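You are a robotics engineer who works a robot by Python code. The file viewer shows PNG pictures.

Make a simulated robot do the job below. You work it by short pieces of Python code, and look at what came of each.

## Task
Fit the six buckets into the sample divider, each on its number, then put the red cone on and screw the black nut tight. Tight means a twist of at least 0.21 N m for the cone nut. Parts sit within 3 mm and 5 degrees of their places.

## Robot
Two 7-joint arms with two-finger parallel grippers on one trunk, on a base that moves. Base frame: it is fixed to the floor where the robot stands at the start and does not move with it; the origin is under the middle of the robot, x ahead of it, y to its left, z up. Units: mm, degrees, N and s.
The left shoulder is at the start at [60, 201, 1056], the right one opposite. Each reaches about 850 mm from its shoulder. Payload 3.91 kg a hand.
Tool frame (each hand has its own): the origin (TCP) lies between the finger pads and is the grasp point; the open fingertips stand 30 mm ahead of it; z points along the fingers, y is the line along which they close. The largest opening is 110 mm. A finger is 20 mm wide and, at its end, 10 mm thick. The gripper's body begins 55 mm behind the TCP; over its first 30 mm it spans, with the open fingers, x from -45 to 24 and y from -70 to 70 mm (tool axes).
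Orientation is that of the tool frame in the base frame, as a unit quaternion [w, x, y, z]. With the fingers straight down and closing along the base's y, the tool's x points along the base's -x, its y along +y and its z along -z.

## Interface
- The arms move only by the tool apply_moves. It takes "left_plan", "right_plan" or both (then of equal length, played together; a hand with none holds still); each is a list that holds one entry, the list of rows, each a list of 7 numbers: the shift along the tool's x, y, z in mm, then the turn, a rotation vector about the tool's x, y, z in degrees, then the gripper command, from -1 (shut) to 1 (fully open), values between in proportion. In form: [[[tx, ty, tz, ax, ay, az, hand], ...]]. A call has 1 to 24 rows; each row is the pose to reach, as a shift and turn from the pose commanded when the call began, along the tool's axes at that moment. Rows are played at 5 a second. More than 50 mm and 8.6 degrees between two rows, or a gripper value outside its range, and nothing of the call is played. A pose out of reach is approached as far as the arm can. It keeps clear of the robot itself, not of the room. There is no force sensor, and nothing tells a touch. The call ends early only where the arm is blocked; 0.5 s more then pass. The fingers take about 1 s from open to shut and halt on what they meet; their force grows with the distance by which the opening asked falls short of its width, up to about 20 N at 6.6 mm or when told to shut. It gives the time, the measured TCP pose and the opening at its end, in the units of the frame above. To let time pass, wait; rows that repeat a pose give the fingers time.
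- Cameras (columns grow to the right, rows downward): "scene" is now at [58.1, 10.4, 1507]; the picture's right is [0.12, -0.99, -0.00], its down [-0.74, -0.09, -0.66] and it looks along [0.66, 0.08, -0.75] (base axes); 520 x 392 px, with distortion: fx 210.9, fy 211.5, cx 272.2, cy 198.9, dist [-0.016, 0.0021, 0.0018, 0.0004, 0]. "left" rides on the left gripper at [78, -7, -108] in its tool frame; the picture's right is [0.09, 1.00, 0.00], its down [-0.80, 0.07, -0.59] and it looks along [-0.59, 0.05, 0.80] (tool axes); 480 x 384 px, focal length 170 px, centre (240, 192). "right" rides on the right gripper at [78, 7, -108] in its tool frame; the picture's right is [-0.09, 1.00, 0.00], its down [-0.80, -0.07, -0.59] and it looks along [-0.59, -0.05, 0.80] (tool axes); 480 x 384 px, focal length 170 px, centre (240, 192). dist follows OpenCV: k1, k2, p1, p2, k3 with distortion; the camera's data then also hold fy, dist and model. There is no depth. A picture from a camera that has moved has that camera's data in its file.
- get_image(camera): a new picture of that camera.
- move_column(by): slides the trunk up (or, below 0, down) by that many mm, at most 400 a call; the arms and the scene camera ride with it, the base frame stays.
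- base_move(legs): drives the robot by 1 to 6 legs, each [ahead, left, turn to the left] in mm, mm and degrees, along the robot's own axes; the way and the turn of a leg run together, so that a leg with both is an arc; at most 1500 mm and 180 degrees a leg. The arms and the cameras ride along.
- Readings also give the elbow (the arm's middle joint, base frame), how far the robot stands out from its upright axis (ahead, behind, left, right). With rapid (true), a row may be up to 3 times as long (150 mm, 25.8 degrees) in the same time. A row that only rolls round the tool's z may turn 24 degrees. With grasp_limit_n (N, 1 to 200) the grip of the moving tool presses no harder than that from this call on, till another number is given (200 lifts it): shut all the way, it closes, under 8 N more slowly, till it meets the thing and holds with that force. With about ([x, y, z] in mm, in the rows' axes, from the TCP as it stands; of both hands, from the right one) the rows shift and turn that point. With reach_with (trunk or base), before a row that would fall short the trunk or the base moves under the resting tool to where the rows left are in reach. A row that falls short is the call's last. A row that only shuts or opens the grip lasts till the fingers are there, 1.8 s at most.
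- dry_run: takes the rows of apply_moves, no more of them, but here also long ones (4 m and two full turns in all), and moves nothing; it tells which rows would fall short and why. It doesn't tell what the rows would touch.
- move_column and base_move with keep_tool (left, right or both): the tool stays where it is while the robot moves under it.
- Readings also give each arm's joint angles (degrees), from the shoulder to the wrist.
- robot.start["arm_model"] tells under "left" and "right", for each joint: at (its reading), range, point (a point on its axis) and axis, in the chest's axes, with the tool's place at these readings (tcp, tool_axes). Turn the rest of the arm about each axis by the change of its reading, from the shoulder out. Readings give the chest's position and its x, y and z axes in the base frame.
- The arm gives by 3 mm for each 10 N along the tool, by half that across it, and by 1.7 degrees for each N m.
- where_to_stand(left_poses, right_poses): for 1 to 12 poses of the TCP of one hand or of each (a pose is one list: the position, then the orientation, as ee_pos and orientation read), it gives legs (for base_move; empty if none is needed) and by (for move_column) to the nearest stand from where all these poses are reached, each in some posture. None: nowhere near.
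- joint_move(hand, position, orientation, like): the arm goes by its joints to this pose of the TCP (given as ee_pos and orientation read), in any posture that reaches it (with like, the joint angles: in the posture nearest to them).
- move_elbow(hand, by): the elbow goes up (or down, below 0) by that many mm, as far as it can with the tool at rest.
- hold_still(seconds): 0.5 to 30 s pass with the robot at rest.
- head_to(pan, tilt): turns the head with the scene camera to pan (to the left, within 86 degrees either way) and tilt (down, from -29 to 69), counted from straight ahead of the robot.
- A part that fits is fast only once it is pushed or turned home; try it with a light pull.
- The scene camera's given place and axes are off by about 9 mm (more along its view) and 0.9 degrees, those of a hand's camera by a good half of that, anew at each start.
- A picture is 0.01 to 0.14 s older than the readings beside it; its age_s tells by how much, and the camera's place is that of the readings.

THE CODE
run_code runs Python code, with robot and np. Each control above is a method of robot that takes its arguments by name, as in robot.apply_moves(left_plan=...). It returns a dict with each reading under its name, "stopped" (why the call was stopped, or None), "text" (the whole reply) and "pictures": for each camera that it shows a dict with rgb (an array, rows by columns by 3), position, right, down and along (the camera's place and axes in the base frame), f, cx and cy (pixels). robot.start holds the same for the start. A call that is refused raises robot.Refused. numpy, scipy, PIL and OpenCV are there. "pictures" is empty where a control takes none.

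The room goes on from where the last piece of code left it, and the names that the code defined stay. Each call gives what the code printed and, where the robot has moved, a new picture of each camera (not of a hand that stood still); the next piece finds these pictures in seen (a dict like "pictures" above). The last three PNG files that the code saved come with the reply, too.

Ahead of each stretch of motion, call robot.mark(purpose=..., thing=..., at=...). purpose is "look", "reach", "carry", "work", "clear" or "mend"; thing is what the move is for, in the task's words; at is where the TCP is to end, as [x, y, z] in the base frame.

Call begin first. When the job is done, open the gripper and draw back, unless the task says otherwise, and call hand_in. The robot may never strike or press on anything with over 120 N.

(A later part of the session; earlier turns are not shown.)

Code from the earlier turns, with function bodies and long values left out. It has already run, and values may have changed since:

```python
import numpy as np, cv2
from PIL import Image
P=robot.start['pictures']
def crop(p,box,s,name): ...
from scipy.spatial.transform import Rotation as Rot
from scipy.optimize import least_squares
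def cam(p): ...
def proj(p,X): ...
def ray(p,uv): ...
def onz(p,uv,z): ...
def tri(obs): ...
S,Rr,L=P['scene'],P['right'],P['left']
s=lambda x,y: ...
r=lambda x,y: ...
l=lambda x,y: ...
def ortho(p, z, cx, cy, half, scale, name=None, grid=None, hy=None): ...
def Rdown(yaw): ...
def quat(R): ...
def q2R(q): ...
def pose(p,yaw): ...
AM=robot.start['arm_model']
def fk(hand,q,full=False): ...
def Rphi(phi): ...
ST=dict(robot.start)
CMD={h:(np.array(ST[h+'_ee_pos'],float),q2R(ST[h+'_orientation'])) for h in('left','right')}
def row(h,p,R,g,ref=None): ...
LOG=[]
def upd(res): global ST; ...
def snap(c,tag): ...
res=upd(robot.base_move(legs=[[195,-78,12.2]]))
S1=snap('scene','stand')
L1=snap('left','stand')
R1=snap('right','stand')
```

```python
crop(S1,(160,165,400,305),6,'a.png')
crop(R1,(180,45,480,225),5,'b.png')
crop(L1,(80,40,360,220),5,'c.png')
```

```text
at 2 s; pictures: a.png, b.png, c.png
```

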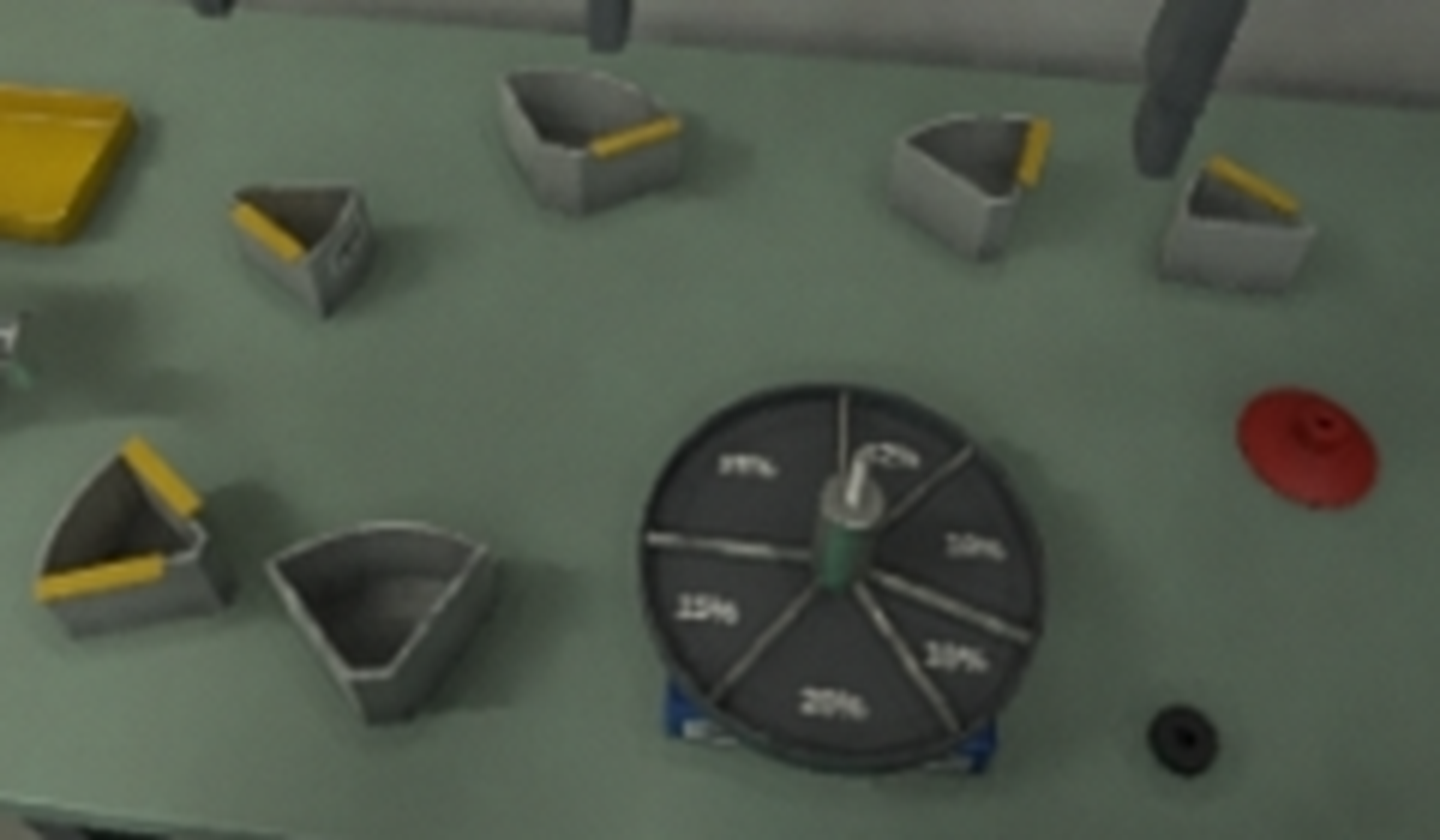

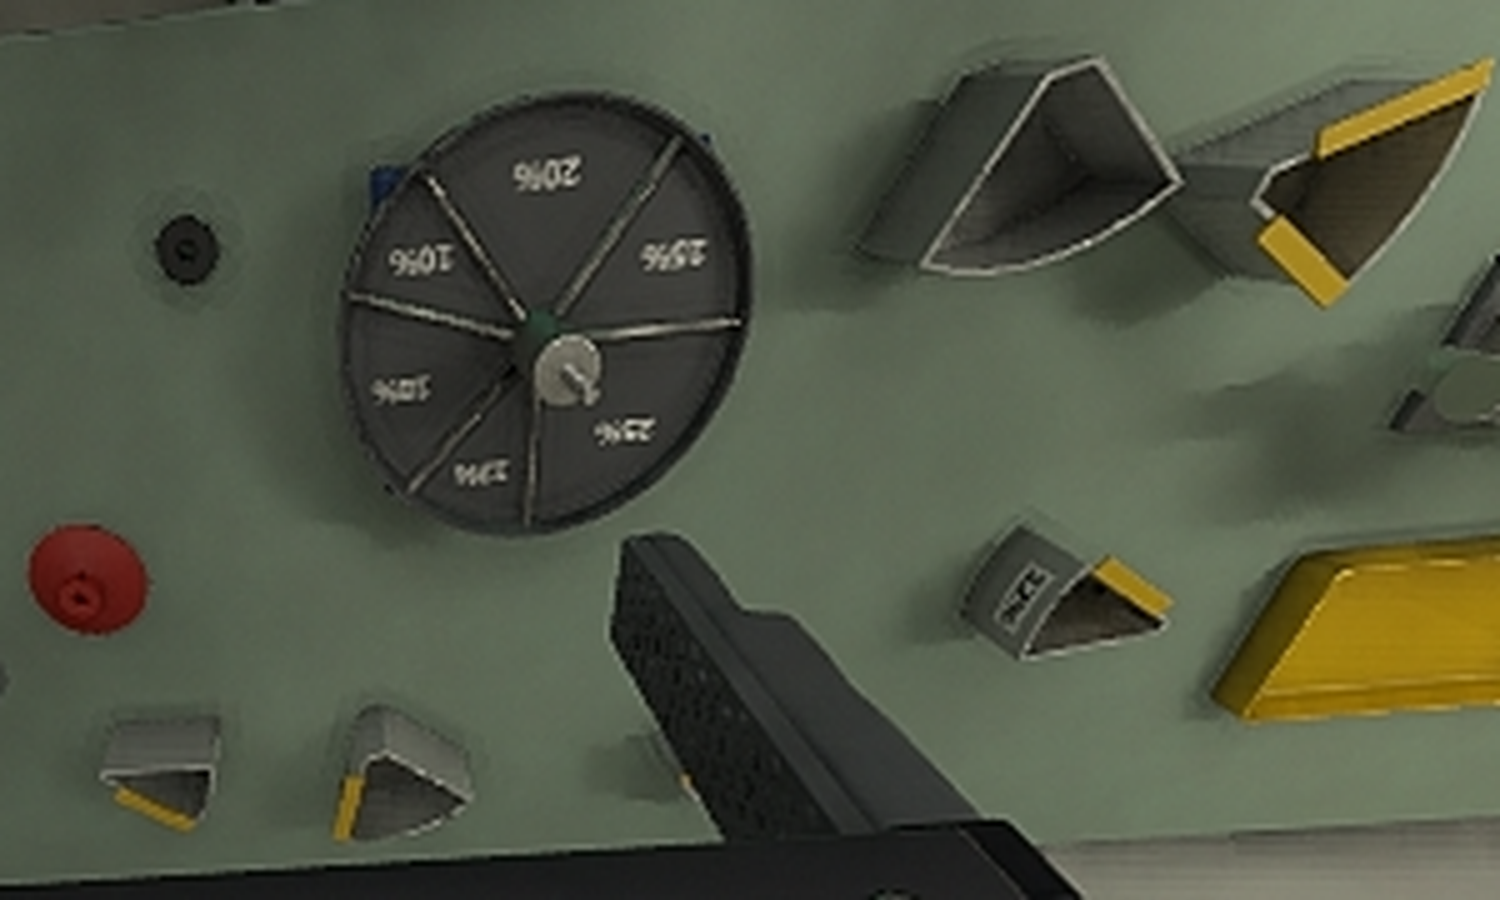

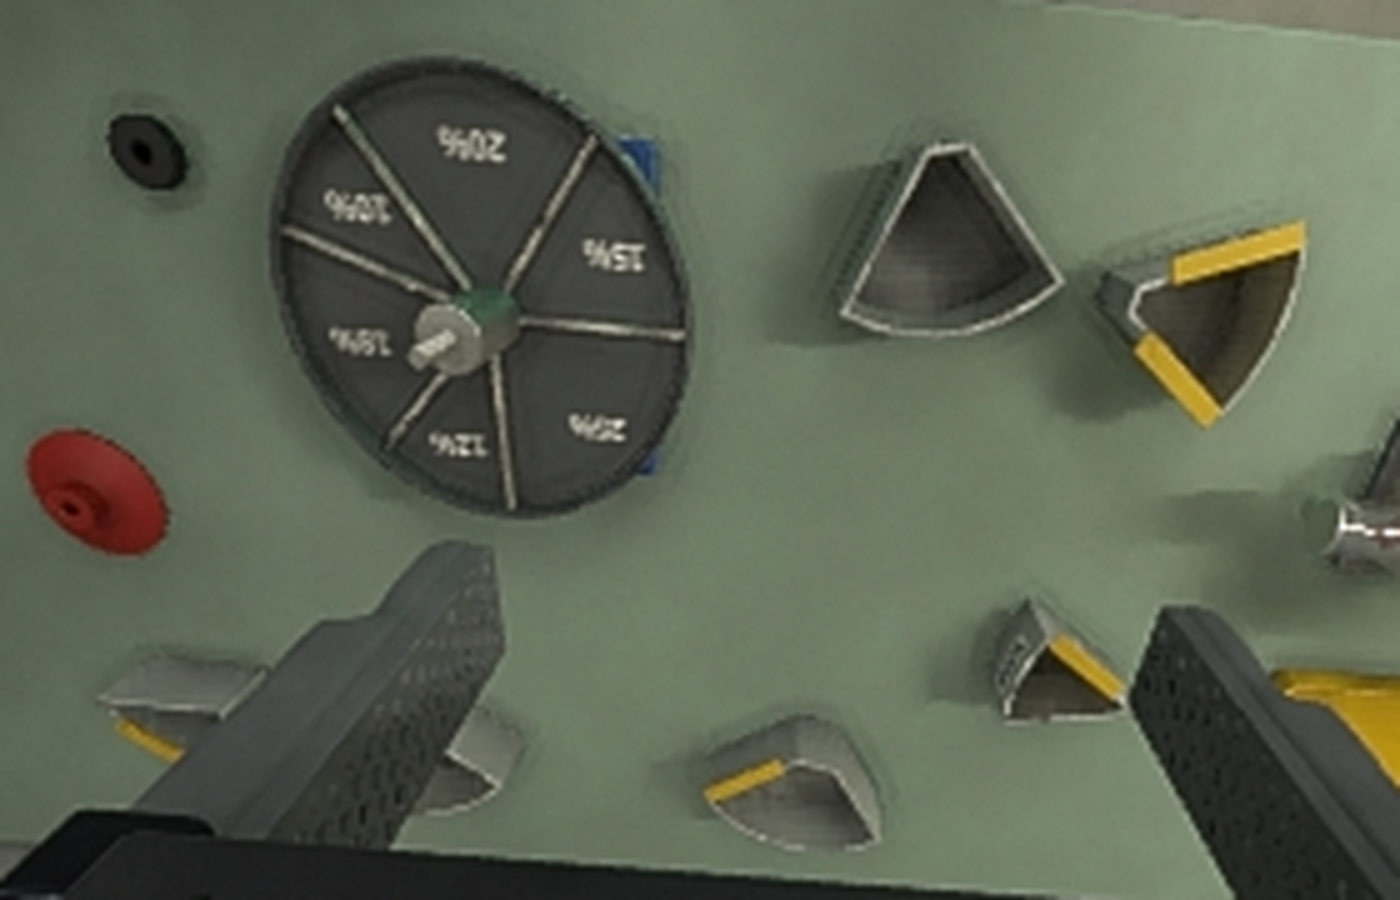

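```python
for i,p in enumerate(LOG): p['i']=i
print([(p['i'],p['cam'],p['tag']) for p in LOG])
IS0,IR0,IL0,IS1,IL1,IR1=[[p['i'] for p in LOG if p['cam']==c and p['tag']==t][0] for c,t in(('scene','start'),('right','start'),('left','start'),('scene','stand'),('left','stand'),('right','stand'))]
OBS=[]
def add(i,x0,y0,sc,**pts):
    for k,(x,y) in pts.items(): OBS.append((i,k,np.array([x0+x/sc-.5,y0+y/sc-.5])))
add(IS0,160,130,6,nut=(1103,550),stud=(830,346),collar=(825,393),Acw=(522,495),Accw=(340,543),Bccw=(140,595),Cccw=(330,257),l156=(742,570),l102=(655,470),l12=(790,345),l329=(897,372),l264=(972,490),l228=(932,560),Dccw=(432,152),Eccw=(785,160),Fccw=(1023,178))
add(IR0,200,90,5,nut=(168,418),stud=(490,545),collar=(475,500),Acw=(755,352),Accw=(960,263),Cccw=(940,580),l156=(523,322),l228=(340,372),l264=(302,446),l329=(372,556))
add(IL0,120,110,6,nut=(118,290),stud=(388,483),collar=(407,438),Acw=(765,317),Accw=(970,248),Cccw=(1015,622),l156=(503,228),l102=(612,359),l12=(485,524))
OBS=[o for o in OBS if o[1]!='Bccw']
add(IS1,160,165,6,nut=(1185,739),stud=(860,458),collar=(853,500),Acw=(487,548),Accw=(270,566),Cccw=(355,187),l156=(712,700),l102=(648,538),l12=(843,393),l329=(972,448),l264=(1030,636),l228=(958,730),Dccw=(502,78),Eccw=(897,143),Fccw=(1185,215),cone=(1323,422),Ain1=(388,675),Ain2=(350,675),Ein=(1000,202),Fin=(1312,225),Din1=(545,143),Din2=(583,153),Blip1=(38,592),Blip2=(130,445),Blip1i=(165,567),Blip2i=(195,510),Clip=(303,257),Dlip=(682,124),Elip=(1042,120),Flip=(1213,160))
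add(IR1,180,45,5,nut=(187,249),stud=(590,395),collar=(568,370),Acw=(922,267),Accw=(1182,183),Cccw=(1022,658),l156=(678,137),l102=(742,322),l12=(528,524),l329=(410,492),l264=(348,295),l228=(425,175),Eccw=(467,800),Fccw=(213,769),cone=(80,598),Ain1=(1050,77),Ain2=(1098,60),Ein=(378,757),Fin=(102,776),Blip1=(1488,75),Blip2=(1338,297),Blip1i=(1318,145),Blip2i=(1270,227),Clip=(1100,565),Elip=(342,840),Flip=(190,827))
add(IL1,80,40,5,nut=(143,152),stud=(418,358),collar=(448,338),Acw=(843,313),Accw=(1063,282),Cccw=(1007,718),l156=(595,138),l102=(685,335),l12=(512,508),l329=(388,445),l264=(283,230),l228=(337,108),Dccw=(878,842),Eccw=(500,787),cone=(70,509),Ain1=(930,150),Ain2=(968,146),Fin=(100,698),Din1=(830,767),Din2=(795,761),Blip1=(1305,235),Blip2=(1214,418),Blip1i=(1175,272),Blip2i=(1143,343),Clip=(1055,642),Dlip=(708,797))
CAL={c:np.zeros(6) for c in('scene','left','right')}
def corr(p,cal=None,e=None):
    cal=CAL[p['cam']] if cal is None else cal
    if e is not None: cal=cal+e
    R,c,K,d=cam(p)
    q=dict(p); q['position']=c+R.T@cal[:3]; R2=Rot.from_rotvec(np.radians(cal[3:])).as_matrix().T@R
    q['right'],q['down'],q['along']=R2; return q
def BA():
    names=sorted({o[1] for o in OBS}); ims=sorted({o[0] for o in OBS})
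    X0=np.array([tri([(LOG[i],uv) for i,k,uv in OBS if k==n])[0] for n in names])
    cs=['scene','left','right']
    def f(x):
        cal={c:x[6*j:6*j+6] for j,c in enumerate(cs)}; E=x[18:18+6*len(ims)].reshape(-1,6); X=x[18+6*len(ims):].reshape(-1,3)
        out=[x[:6]/[6,6,9,.55,.55,.55],x[6:12]/[3,3,5,.3,.3,.3],x[12:18]/[3,3,5,.3,.3,.3],(E/[.7,.7,.7,.12,.12,.12]).ravel()]
        for j,i in enumerate(ims):
            q=corr(LOG[i],cal[LOG[i]['cam']],E[j]); oo=[o for o in OBS if o[0]==i]
            out.append(((proj(q,X[[names.index(o[1]) for o in oo]])-np.array([o[2] for o in oo]))/.45).ravel())
        return np.concatenate(out)
    sol=least_squares(f,np.r_[np.zeros(18+6*len(ims)),X0.ravel()],loss='soft_l1')
    x=sol.x
    for j,c in enumerate(cs): CAL[c]=x[6*j:6*j+6]; print(c,np.round(CAL[c],2).tolist())
    print('rms',np.sqrt(np.mean((sol.fun[18+6*len(ims):]*.45)**2)))
    return dict(zip(names,x[18+6*len(ims):].reshape(-1,3)))
PT=BA()
for k,v in PT.items(): print(k,v)
```

```text
[(0, 'scene', 'start'), (1, 'right', 'start'), (2, 'left', 'start'), (3, 'scene', 'stand'), (4, 'left', 'stand'), (5, 'right', 'stand')]
scene [3.51, -4.08, 1.55, 0.47, -0.01, -0.09]
left [-1.87, 1.44, 2.39, -0.04, -0.1, -0.1]
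right [1.5, -1.68, -1.04, -0.03, -0.11, 0.23]
rms 0.299079800131468
Accw [471.9 252.7 915.4]
Acw [517.7 154.5 914.7]
Ain1 [442.9 170.9 912.6]
Ain2 [436.  186.6 915. ]
Blip1 [420.7 352.9 918.1]
Blip1i [452.2 301.3 918.2]
Blip2 [505.7 357.7 920.6]
Blip2i [483.8 302.3 921. ]
Cccw [716.5 338.8 913.7]
Clip [650.5 337.8 920.9]
Dccw [844.4 293.4 914.5]
Din1 [778.5 232.5 930.9]
Din2 [789.4 211.  918.4]
Dlip [847.4 162.4 906.9]
Eccw [880.8  18.8 906.1]
Ein [846.2 -53.7 909.3]
Elip [918.6 -68.4 919.3]
Fccw [ 867.7 -165.8  914.2]
Fin [ 881.8 -242.5  914.5]
Flip [ 922.7 -180.   915.1]
collar [572.9 -18.  968.9]
cone [ 764.  -261.7  879.5]
l102 [551.4  79.4 911.4]
l12 [669.7   4.4 910.7]
l156 [484.1  21.4 908.7]
l228 [508.3 -90.2 908.8]
l264 [ 564.3 -116.   906.5]
l329 [658.6 -67.4 907.2]
nut [ 559.1 -202.5  864.4]
stud [ 574.1  -17.9 1006.2]
at 2 s; pictures: none, as the robot has not moved
```

```python
from scipy.interpolate import PchipInterpolator
def phi_of(R): return np.degrees(np.arctan2(R[1,0],R[0,0]))
# state of each hand: x,y,z,phi (unwrapped),tiltx,tilty (base axes, deg),grip
def S2R(s): return Rot.from_rotvec(np.radians([s[4],s[5],0])).as_matrix()@Rphi(s[3])
HS={}
def resync(h,phi_hint=None,g=None):
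    R=q2R(ST[h+'_orientation']); z=R[:,2]; ax=np.cross([0,0,-1.],z); rv=ax/max(np.linalg.norm(ax),1e-9)*np.arcsin(min(1,np.linalg.norm(ax)))
    ph=phi_of(Rot.from_rotvec(-rv).as_matrix()@R); hint=HS[h][3] if phi_hint is None else phi_hint
    ph+=360*round((hint-ph)/360)
    return np.r_[ST[h+'_ee_pos'],ph,np.degrees(rv[:2]),HS[h][6] if g is None else g]
for h in('left','right'): HS[h]=resync(h,192,1)
def W(p,phi,g,tilt=(0,0)): return np.r_[p,phi,tilt,g].astype(float)
def gw(mm): return float(np.clip(mm/55-1,-1,1))
def curve(h,wps,v,w):
    A=np.array([HS[h]]+list(wps)); d=np.diff(A,axis=0)
    seg=np.maximum(np.maximum(np.linalg.norm(d[:,:3],axis=1)/v,np.linalg.norm(d[:,3:6],axis=1)/w),np.maximum(abs(d[:,6])/.4,.05))
    t=np.r_[0,np.cumsum(seg)]
    f=PchipInterpolator(t,A,axis=0) if len(A)>2 else (lambda u:A[0]+np.outer(u/t[1],A[1]-A[0]))
    u=np.linspace(0,t[-1],600); B=f(u); d=np.diff(B,axis=0)
    c=np.r_[0,np.cumsum(np.maximum(np.maximum(np.linalg.norm(d[:,:3],axis=1)/v,np.linalg.norm(d[:,3:6],axis=1)/w),np.maximum(abs(d[:,6])/.4,1e-9)))]
    return B,c
def sample(B,c,n):
    if n>=5: wts=np.ones(n); wts[0]=wts[-1]=.55
    else: wts=np.ones(n)
    s=np.cumsum(wts)/wts.sum()*c[-1]
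    return np.array([np.interp(s,c,B[:,k]) for k in range(7)]).T
def rows_of(h,states,s0=None):
    s0=HS[h] if s0 is None else s0
    return [row(h,s[:3],S2R(s),float(np.clip(s[6],-1,1)),(s0[:3],S2R(s0))) for s in states]
def play(plans,**kw):
    n=len(next(iter(plans.values()))); k=0; m=int(np.ceil(n/24)); step=int(np.ceil(n/m))
    while k<n:
        res=robot.apply_moves(**{h+'_plan':[rows_of(h,st[k:k+step])] for h,st in plans.items()},**kw)
        for h,st in plans.items(): HS[h]=np.array(st[min(k+step,n)-1])
        k+=step
        if res['stopped']: print('STOPPED',res['text']); break
    global ST; ST=dict(res)
    for h in plans:
        m_=resync(h); print(h,'t',ST['clock'],'cmd',HS[h][:6],'meas',m_[:6],'w',ST[h+'_width'],'q',ST[h+'_joint angles'],'elbow',ST[h+'_elbow'])
    return res
def go(v=45,w=8.2,dry=False,kw={},**hw):
    cv={h:curve(h,wps,v,w) for h,wps in hw.items()}
    T=max(c[-1] for B,c in cv.values()); n=max(1,int(np.ceil(T-1e-6)))
    if n>=5: n=int(np.ceil(T+.9))
    plans={h:sample(B,c,n) for h,(B,c) in cv.items()}
    if dry:
        idx=np.unique(np.linspace(0,n-1,min(n,24)).round().astype(int))
        print(n,robot.dry_run(**{h+'_plan':[rows_of(h,st[idx])] for h,st in plans.items()})['text']); return plans
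    return play(plans,**kw)
print(HS)
go(left=[W([475,205,1100],105,gw(70)),W([455,222,985],61.5,gw(40)),W([455,222,910],61.5,gw(40))],right=[W([800,-200,1100],130,gw(70)),W([873,-195,985],100,gw(30)),W([873,-195,910],100,gw(30))],dry=True)
robot.mark(purpose='reach',thing='20 % bucket (left hand), 10 % bucket (right hand)',at=[455,222,910])
go(left=[W([478,200,1090],105,gw(70))],right=[W([790,-195,1110],130,gw(70))])
L2=snap('left','toA');R2=snap('right','toF');S2=snap('scene','toA')
```

```text
{'left': array([ 526.1,  137. , 1285. ,  192.1,   -0.1,    0.2,    1. ]), 'right': array([ 570.8, -141.7, 1270.3,  191.9,   -0. ,    0.2,    1. ])}
19 every row is in reach
left t 5.5 cmd [ 478.  200. 1090.  105.    0.    0.] meas [ 477.6  200.2 1089.7  104.9    0.2    0. ] w 70.0 q [-24.2, -2.3, -5.2, 114.0, -19.9, 75.9, -62.0] elbow [181.3, 267.4, 1370.4]
right t 5.5 cmd [ 790. -195. 1110.  130.    0.    0.] meas [ 789.9 -193.5 1109.9  130.2    0.3   -0.2] w 69.2 q [-14.5, 31.7, -17.8, 64.0, -10.7, 85.1, 62.0] elbow [482.9, -261.6, 1339.8]
at 6 s; pictures: scene, right, left
```

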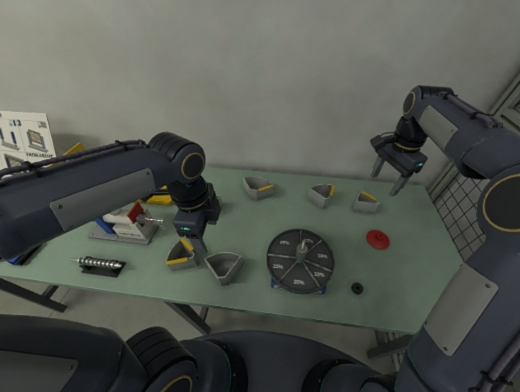

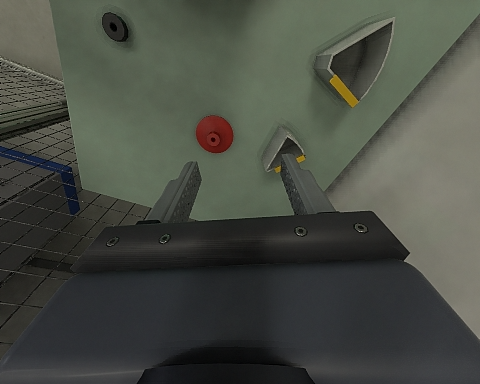

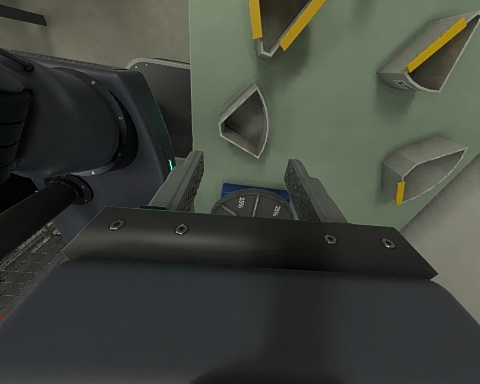

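```python
crop(L2,(200,0,480,220),5,'a.png')
crop(R2,(90,0,410,190),5,'b.png')
```

```text
at 6 s; pictures: a.png, b.png
```

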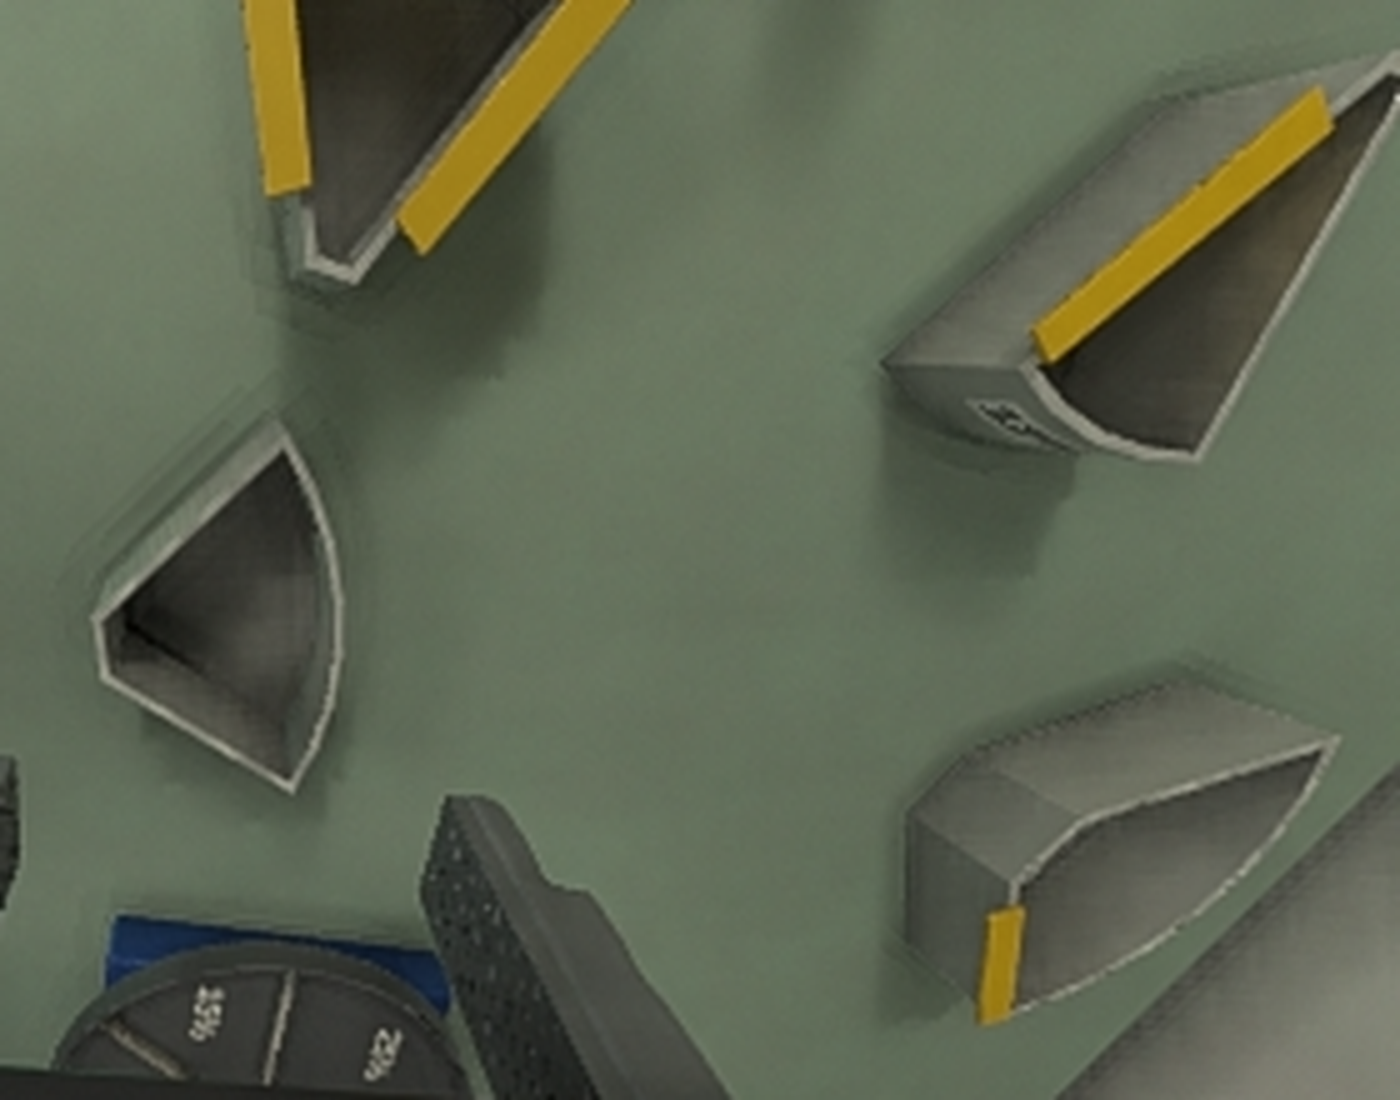

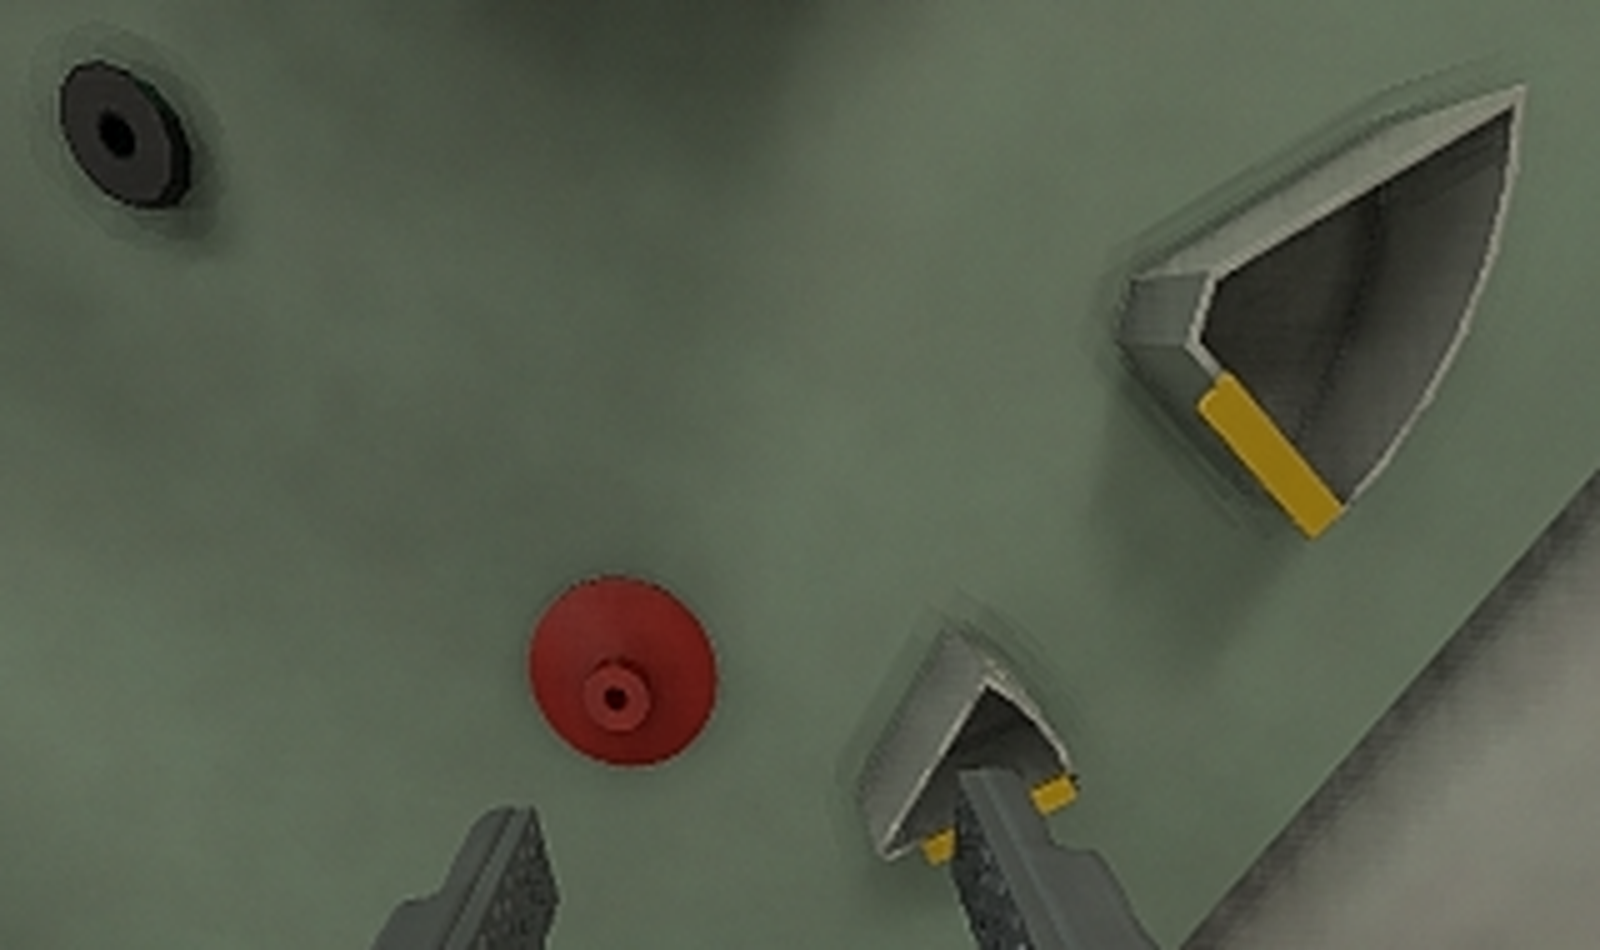

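```python
add(L2['i'] if 'i' in L2 else 6,200,0,5,Accw=(279,428),Acw=(291,790),Ain1=(106,678),Ain2=(98,620),Cccw=(1197,458),Dccw=(1332,742),Din1=(1080,823),Din2=(1013,884),Blip1i=(288,191),Blip2i=(410,235),l102=(291,972),l156=(106,1022))
add(7,90,0,5,nut=(116,133),cone=(616,698),Eccw=(1520,95),Fccw=(988,678),Fin=(887,854))
for i,p in enumerate(LOG): p['i']=i
PT=BA()
for k,v in PT.items(): print(k,v)
```

```text
scene [4.59, -5.23, 6.68, 0.68, -0.05, -0.25]
left [-3.18, 3.08, 6.57, -0.25, -0.02, -0.29]
right [1.48, 0.68, 2.78, -0.29, -0.04, 0.11]
rms 0.3168101766438472
Accw [476.7 253.1 914.1]
Acw [522.8 154.5 914.7]
Ain1 [448.8 169.9 913.8]
Ain2 [441.6 186.5 914.3]
Blip1 [425.7 351.4 918.3]
Blip1i [457.4 299.3 919.6]
Blip2 [510.3 356.5 921.2]
Blip2i [488.8 302.  920.7]
Cccw [718.5 336.  918.3]
Clip [654.5 337.2 922. ]
Dccw [847.5 293.6 916.1]
Din1 [800.3 241.2 912. ]
Din2 [798.3 213.6 913.5]
Dlip [852.6 163.6 907.1]
Eccw [880.5  20.1 912.3]
Ein [851.2 -52.1 910.7]
Elip [923.3 -66.5 921.1]
Fccw [ 873.1 -164.2  915.6]
Fin [ 890.7 -240.7  913.4]
Flip [ 928.  -177.8  916.6]
collar [578.5 -17.3 968.7]
cone [ 771.5 -260.3  878.4]
l102 [556.2  79.2 912.9]
l12 [675.2   5.4 911.1]
l156 [490.5  21.8 908.2]
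l228 [514.7 -89.5 908.1]
l264 [ 570.6 -115.1  906.1]
l329 [664.4 -66.3 907.5]
nut [ 565.9 -201.6  864. ]
stud [ 579.6  -17.2 1005.9]
at 6 s; pictures: none, as the robot has not moved
```

```python
go(left=[W([459,220,975],61.5,gw(34))])
L3=snap('left','overA')
crop(L3,(100,0,380,230),5,'a.png')
```

```text
left t 7.6 cmd [459.  220.  975.   61.5   0.    0. ] meas [456.6 221.3 976.   61.3   0.2  -0. ] w 33.9 q [-17.4, 3.5, -11.3, 129.8, -25.1, 51.5, -108.0] elbow [212.5, 262.6, 1378.8]
at 8 s; pictures: scene, left, a.png
```

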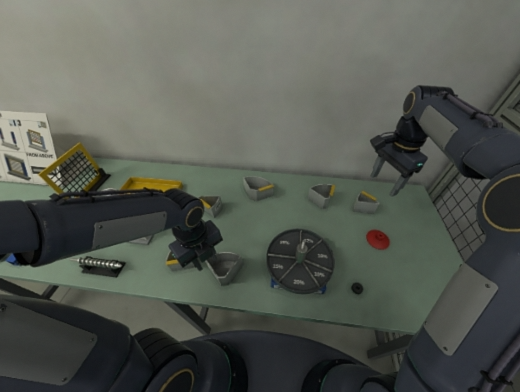

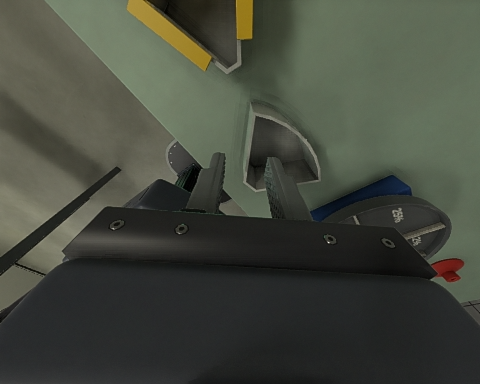

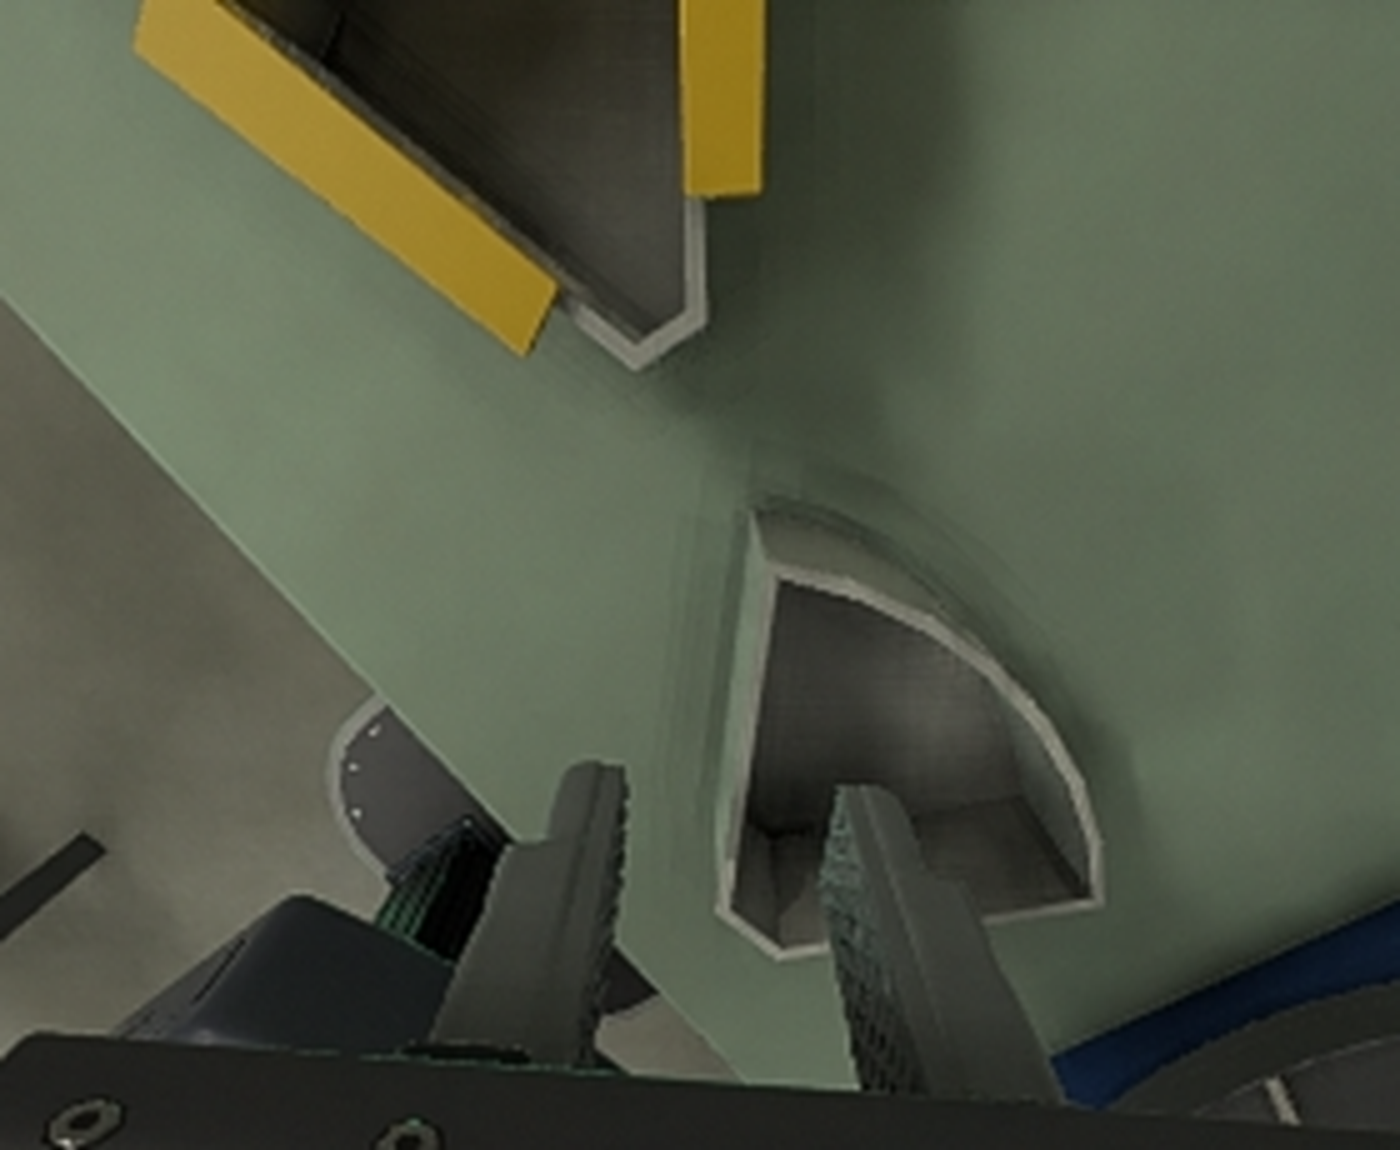

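```python
res=robot.get_image(camera='left'); print(res['text']); print({k:v for k,v in res['pictures']['left'].items() if k!='rgb'})
for p in LOG:
    if p['cam']!='scene':
        h=p['cam']; Rt=q2R(p['st'][h+'_orientation']); R,c,K,d=cam(p)
        print(h,p['tag'],np.round(Rt.T@(c-p['st'][h+'_ee_pos']),2).tolist(),np.round(R@Rt,4).tolist())
for i,p in enumerate(LOG): p['i']=i
add(L3['i'],100,0,5,Accw=(771,570),Acw=(1098,900),Ain1=(780,955),Ain2=(724,908),Blip1i=(540,320),Blip2i=(724,194),l102=(1272,1083))
PT=BA()
for k,v in PT.items(): print(k,v)
```

```text
taken
{'position': array([ 487.4,  292. , 1085.2]), 'right': array([ 0.9, -0.4,  0. ]), 'down': array([-0.3, -0.7,  0.6]), 'along': array([-0.2, -0.5, -0.8]), 'f': 170.5, 'cx': 240.0, 'cy': 192.0, 'age_s': 0.028}
right start [76.0, 5.8, -109.7] [[-0.0877, 0.9962, -0.0002], [-0.8015, -0.0707, -0.5938], [-0.5916, -0.0519, 0.8046]]
left start [78.7, -6.66, -107.94] [[0.0917, 0.9958, 0.0003], [-0.8003, 0.0738, -0.595], [-0.5925, 0.0543, 0.8037]]
left stand [77.56, -6.4, -109.27] [[0.089, 0.996, -0.0023], [-0.8004, 0.0701, -0.5954], [-0.5929, 0.0548, 0.8034]]
right stand [76.47, 6.82, -108.19] [[-0.0856, 0.9963, 0.0003], [-0.8004, -0.0685, -0.5955], [-0.5933, -0.0512, 0.8034]]
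left toA [79.29, -8.69, -108.48] [[0.088, 0.9961, -0.0014], [-0.8009, 0.0699, -0.5947], [-0.5923, 0.0535, 0.8039]]
right toF [78.5, 5.95, -108.91] [[-0.087, 0.9962, 0.0004], [-0.7999, -0.0696, -0.5961], [-0.5938, -0.0522, 0.8029]]
left overA [77.11, -6.96, -108.98] [[0.0896, 0.996, -0.0015], [-0.8012, 0.0712, -0.5942], [-0.5917, 0.0544, 0.8043]]
scene [5.26, -5.58, 7.66, 0.64, -0.02, -0.31]
left [-3.71, 3.36, 7.54, -0.22, -0.08, -0.35]
right [1.37, 0.9, 3.46, -0.29, -0.09, 0.06]
rms 0.33468443613376303
Accw [477.3 251.  914.8]
Acw [523.  153.6 913.4]
Ain1 [449.2 168.6 913.7]
Ain2 [441.8 185.6 913.1]
Blip1 [426.1 350.  917.6]
Blip1i [457.8 298.5 918.4]
Blip2 [510.6 355.1 920.5]
Blip2i [489.  300.6 920.2]
Cccw [718.7 334.8 917.6]
Clip [654.6 335.9 921.4]
Dccw [847.5 292.4 915.6]
Din1 [800.4 240.  911.4]
Din2 [798.4 212.5 913. ]
Dlip [852.2 162.4 907. ]
Eccw [880.2  19.1 912.3]
Ein [851.1 -52.9 910.8]
Elip [923.1 -67.2 921.1]
Fccw [ 872.7 -164.9  916.2]
Fin [ 890.3 -241.1  914. ]
Flip [ 927.9 -178.4  916.7]
collar [578.8 -18.2 968.8]
cone [ 771.4 -260.8  879.1]
l102 [556.3  77.8 914.7]
l12 [675.3   4.4 911.2]
l156 [490.9  20.7 908.1]
l228 [515.1 -90.4 908.4]
l264 [ 570.9 -115.9  906.4]
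l329 [664.6 -67.2 907.7]
nut [ 566.2 -202.4  864.5]
stud [ 579.9  -18.  1005.9]
at 8 s; pictures: none, as the robot has not moved
```

```python
MOUNT={}
for h in('left','right'):
    sg=1 if h=='left' else -1
    Rm=np.array([[.0890*sg,.9960,0],[-.8009,.0712*sg,-.5945],[-.5920,.0535*sg,.8040]]);U,_,Vt=np.linalg.svd(Rm);Rm=U@Vt
    MOUNT[h]=(np.array([78,-7*sg,-108.3]),Rm)
def tool_of(p):
    t,Rm=MOUNT[p['cam']]; R,c,K,d=cam(p); Rt=R.T@Rm; return c-Rt@t,Rt
def toolcam(p):
    t,Rm=MOUNT[p['cam']]; q=dict(p); q['position']=t; q['right'],q['down'],q['along']=Rm; return corr(q)
def draw(p,q,lines,box,sc,name=None,th=1):
    im=np.array(Image.fromarray(p['rgb']).crop(box).resize(((box[2]-box[0])*sc,(box[3]-box[1])*sc),Image.LANCZOS))
    for ln in lines:
        col=(255,0,0)
        if isinstance(ln,tuple): ln,col=ln
        uv=(proj(q,ln)+.5-np.array(box[:2]))*sc-.5
        cv2.polylines(im,[np.round(uv*16).astype(np.int32)],False,col,th,cv2.LINE_AA,4)
    if name: Image.fromarray(im).save(name)
    return im
def fingers(w): return [np.array([[10,s*w/2,-55],[10,s*w/2,30],[-10,s*w/2,30],[-10,s*w/2,-55]]) for s in(-1,1)]
ims=[draw(p,toolcam(p),fingers(p['st'][p['cam']+'_width']),(130,140,370,225),6) for p in (L1,L2,L3)]
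Image.fromarray(np.vstack(ims)).save('a.png')
ims=[draw(p,toolcam(p),fingers(p['st'][p['cam']+'_width']),(110,140,350,225),6) for p in (R1,R2)]
Image.fromarray(np.vstack(ims)).save('b.png')
```

```text
at 8 s; pictures: a.png, b.png
```

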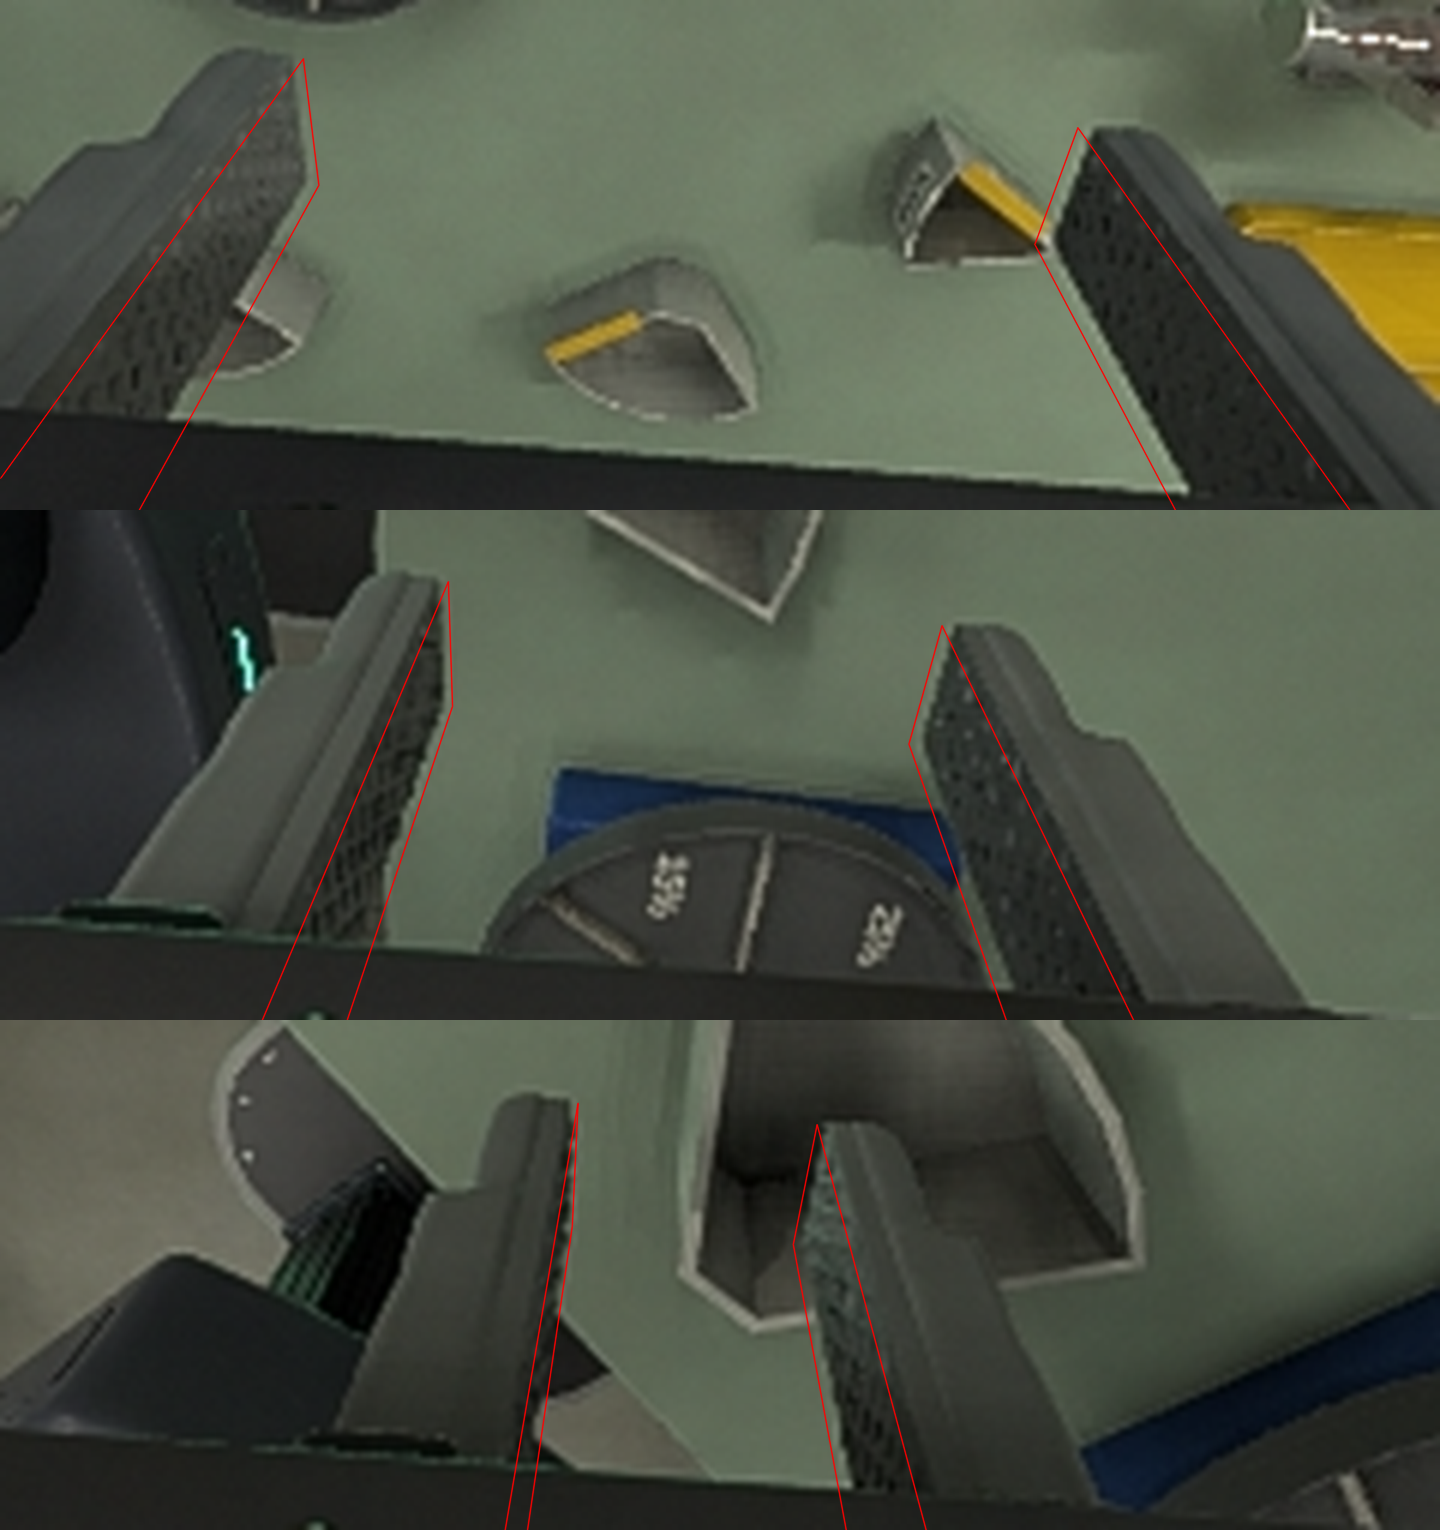

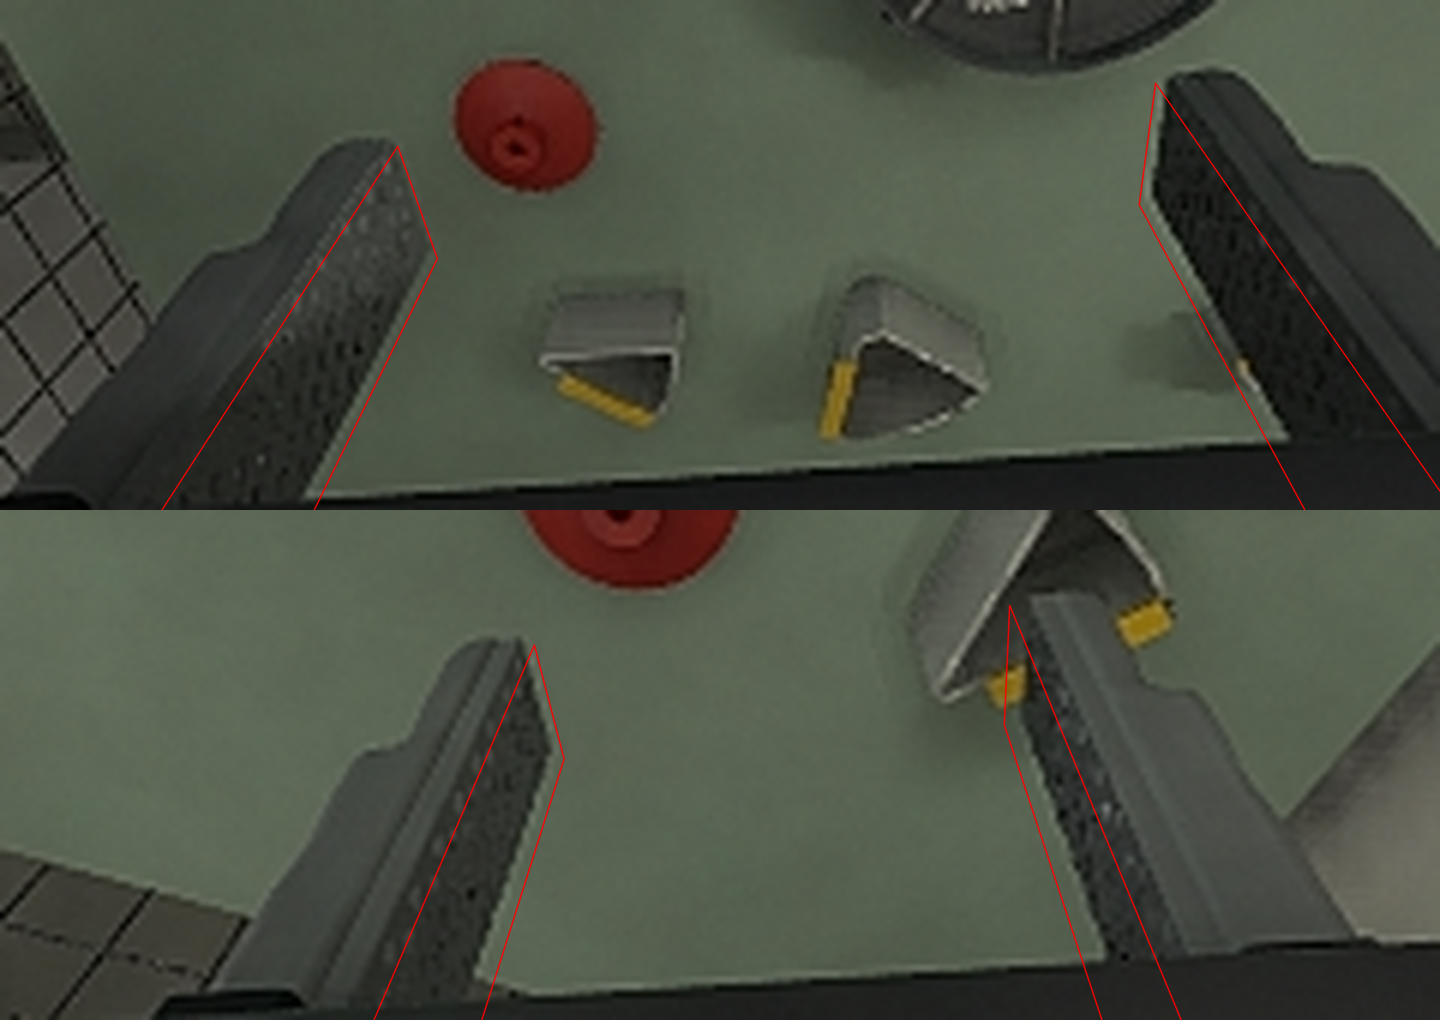

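```python
def state_of(pos,R,hint,g):
    z=R[:,2]; ax=np.cross([0,0,-1.],z); rv=ax/max(np.linalg.norm(ax),1e-9)*np.arcsin(min(1,np.linalg.norm(ax)))
    ph=phi_of(Rot.from_rotvec(-rv).as_matrix()@R); ph+=360*round((hint-ph)/360)
    return np.r_[pos,ph,np.degrees(rv[:2]),g]
def meas(h,p=None):
    if p is None:
        p=dict(robot.get_image(camera=h)['pictures'][h]); p['cam']=h
    a=state_of(*tool_of(p),HS[h][3],HS[h][6]); b=resync(h)
    return (a+b)/2
def anchor(h,p=None):
    m=meas(h,p); print('anchor',h,'shift',np.round(m[:6]-HS[h][:6],2).tolist()); HS[h]=HS[h].copy(); HS[h][:4]=m[:4]
def zdown(p,uv,xy):
    q=corr(p); zs=np.arange(800,1020,.1); e=np.linalg.norm(proj(q,np.c_[np.tile(xy,(len(zs),1)),zs])-uv,axis=1); return zs[e.argmin()],e.min()
print('table',zdown(L3,np.array([100+756/5-.5,513/5-.5]),PT['Accw'][:2]),zdown(L2,np.array([200+885/5-.5,364/5-.5]),np.array([652,335.])),zdown(L2,np.array([200+1183/5-.5,682/5-.5]),PT['Dccw'][:2]),zdown(L2,np.array([200+908/5-.5,812/5-.5]),PT['Din2'][:2]))
anchor('left',L3)
robot.mark(purpose='reach',thing='20 % bucket',at=[459.5,218.3,908])
go(left=[W([459.5,218.3,945],61.5,gw(30)),W([459.5,218.3,908],61.5,gw(26))],v=25)
L4=snap('left','atA')
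crop(L4,(130,40,410,230),5,'a.png')
```

```text
table (np.float64(857.300000000013), np.float64(0.9286551455784117)) (np.float64(862.0000000000141), np.float64(2.1702333457799017)) (np.float64(859.4000000000135), np.float64(1.3184802134927407)) (np.float64(851.5000000000117), np.float64(0.1965126684414002))
anchor left shift [-2.51, 0.89, 1.32, -0.15, 0.16, -0.07]
STOPPED clock: 8.7
left_ee_pos: [467.2, 219.5, 936.4]
left_orientation: [0.005, 0.858, 0.514, 0.009]
left_width: 26.4
left_joint angles: [-15.1, 10.2, -12.4, 132.0, -27.6, 41.2, -106.0]
left_elbow: [254.3, 262.6, 1374.4]
right_ee_pos: [790.4, -195.7, 1110.6]
right_orientation: [0.001, 0.42, 0.907, 0.002]
right_width: 70.0
right_joint angles: [-14.4, 31.9, -17.7, 63.6, -10.7, 85.4, 61.7]
right_elbow: [486.2, -261.9, 1340.3]
left joints allow a turn about the tool's z of: [70.0, -360.0]
trunk travel left (down, up): [-502.0, 88.0]
robot x, y, heading: [203.0, -57.5, 12.3]
stands out: [608.0, 287.0, 364.0, 314.0]
chest position: [204.9, -56.4, 1054.6]
chest axes: [[0.978, 0.2087, -0.0022], [-0.2087, 0.978, -0.0001], [0.0021, 0.0006, 1.0]]
head pan, tilt: [6.9, 48.4]
stopped in row 3 (left hand): the arm was blocked; the commanded pose is now the measured one
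left t 8.7 cmd [459.5 218.3 908.   61.5   0.    0. ] meas [467.2 219.5 936.4  61.8   0.   -1.2] w 26.4 q [-15.1, 10.2, -12.4, 132.0, -27.6, 41.2, -106.0] elbow [254.3, 262.6, 1374.4]
at 9 s; pictures: scene, left, a.png
```

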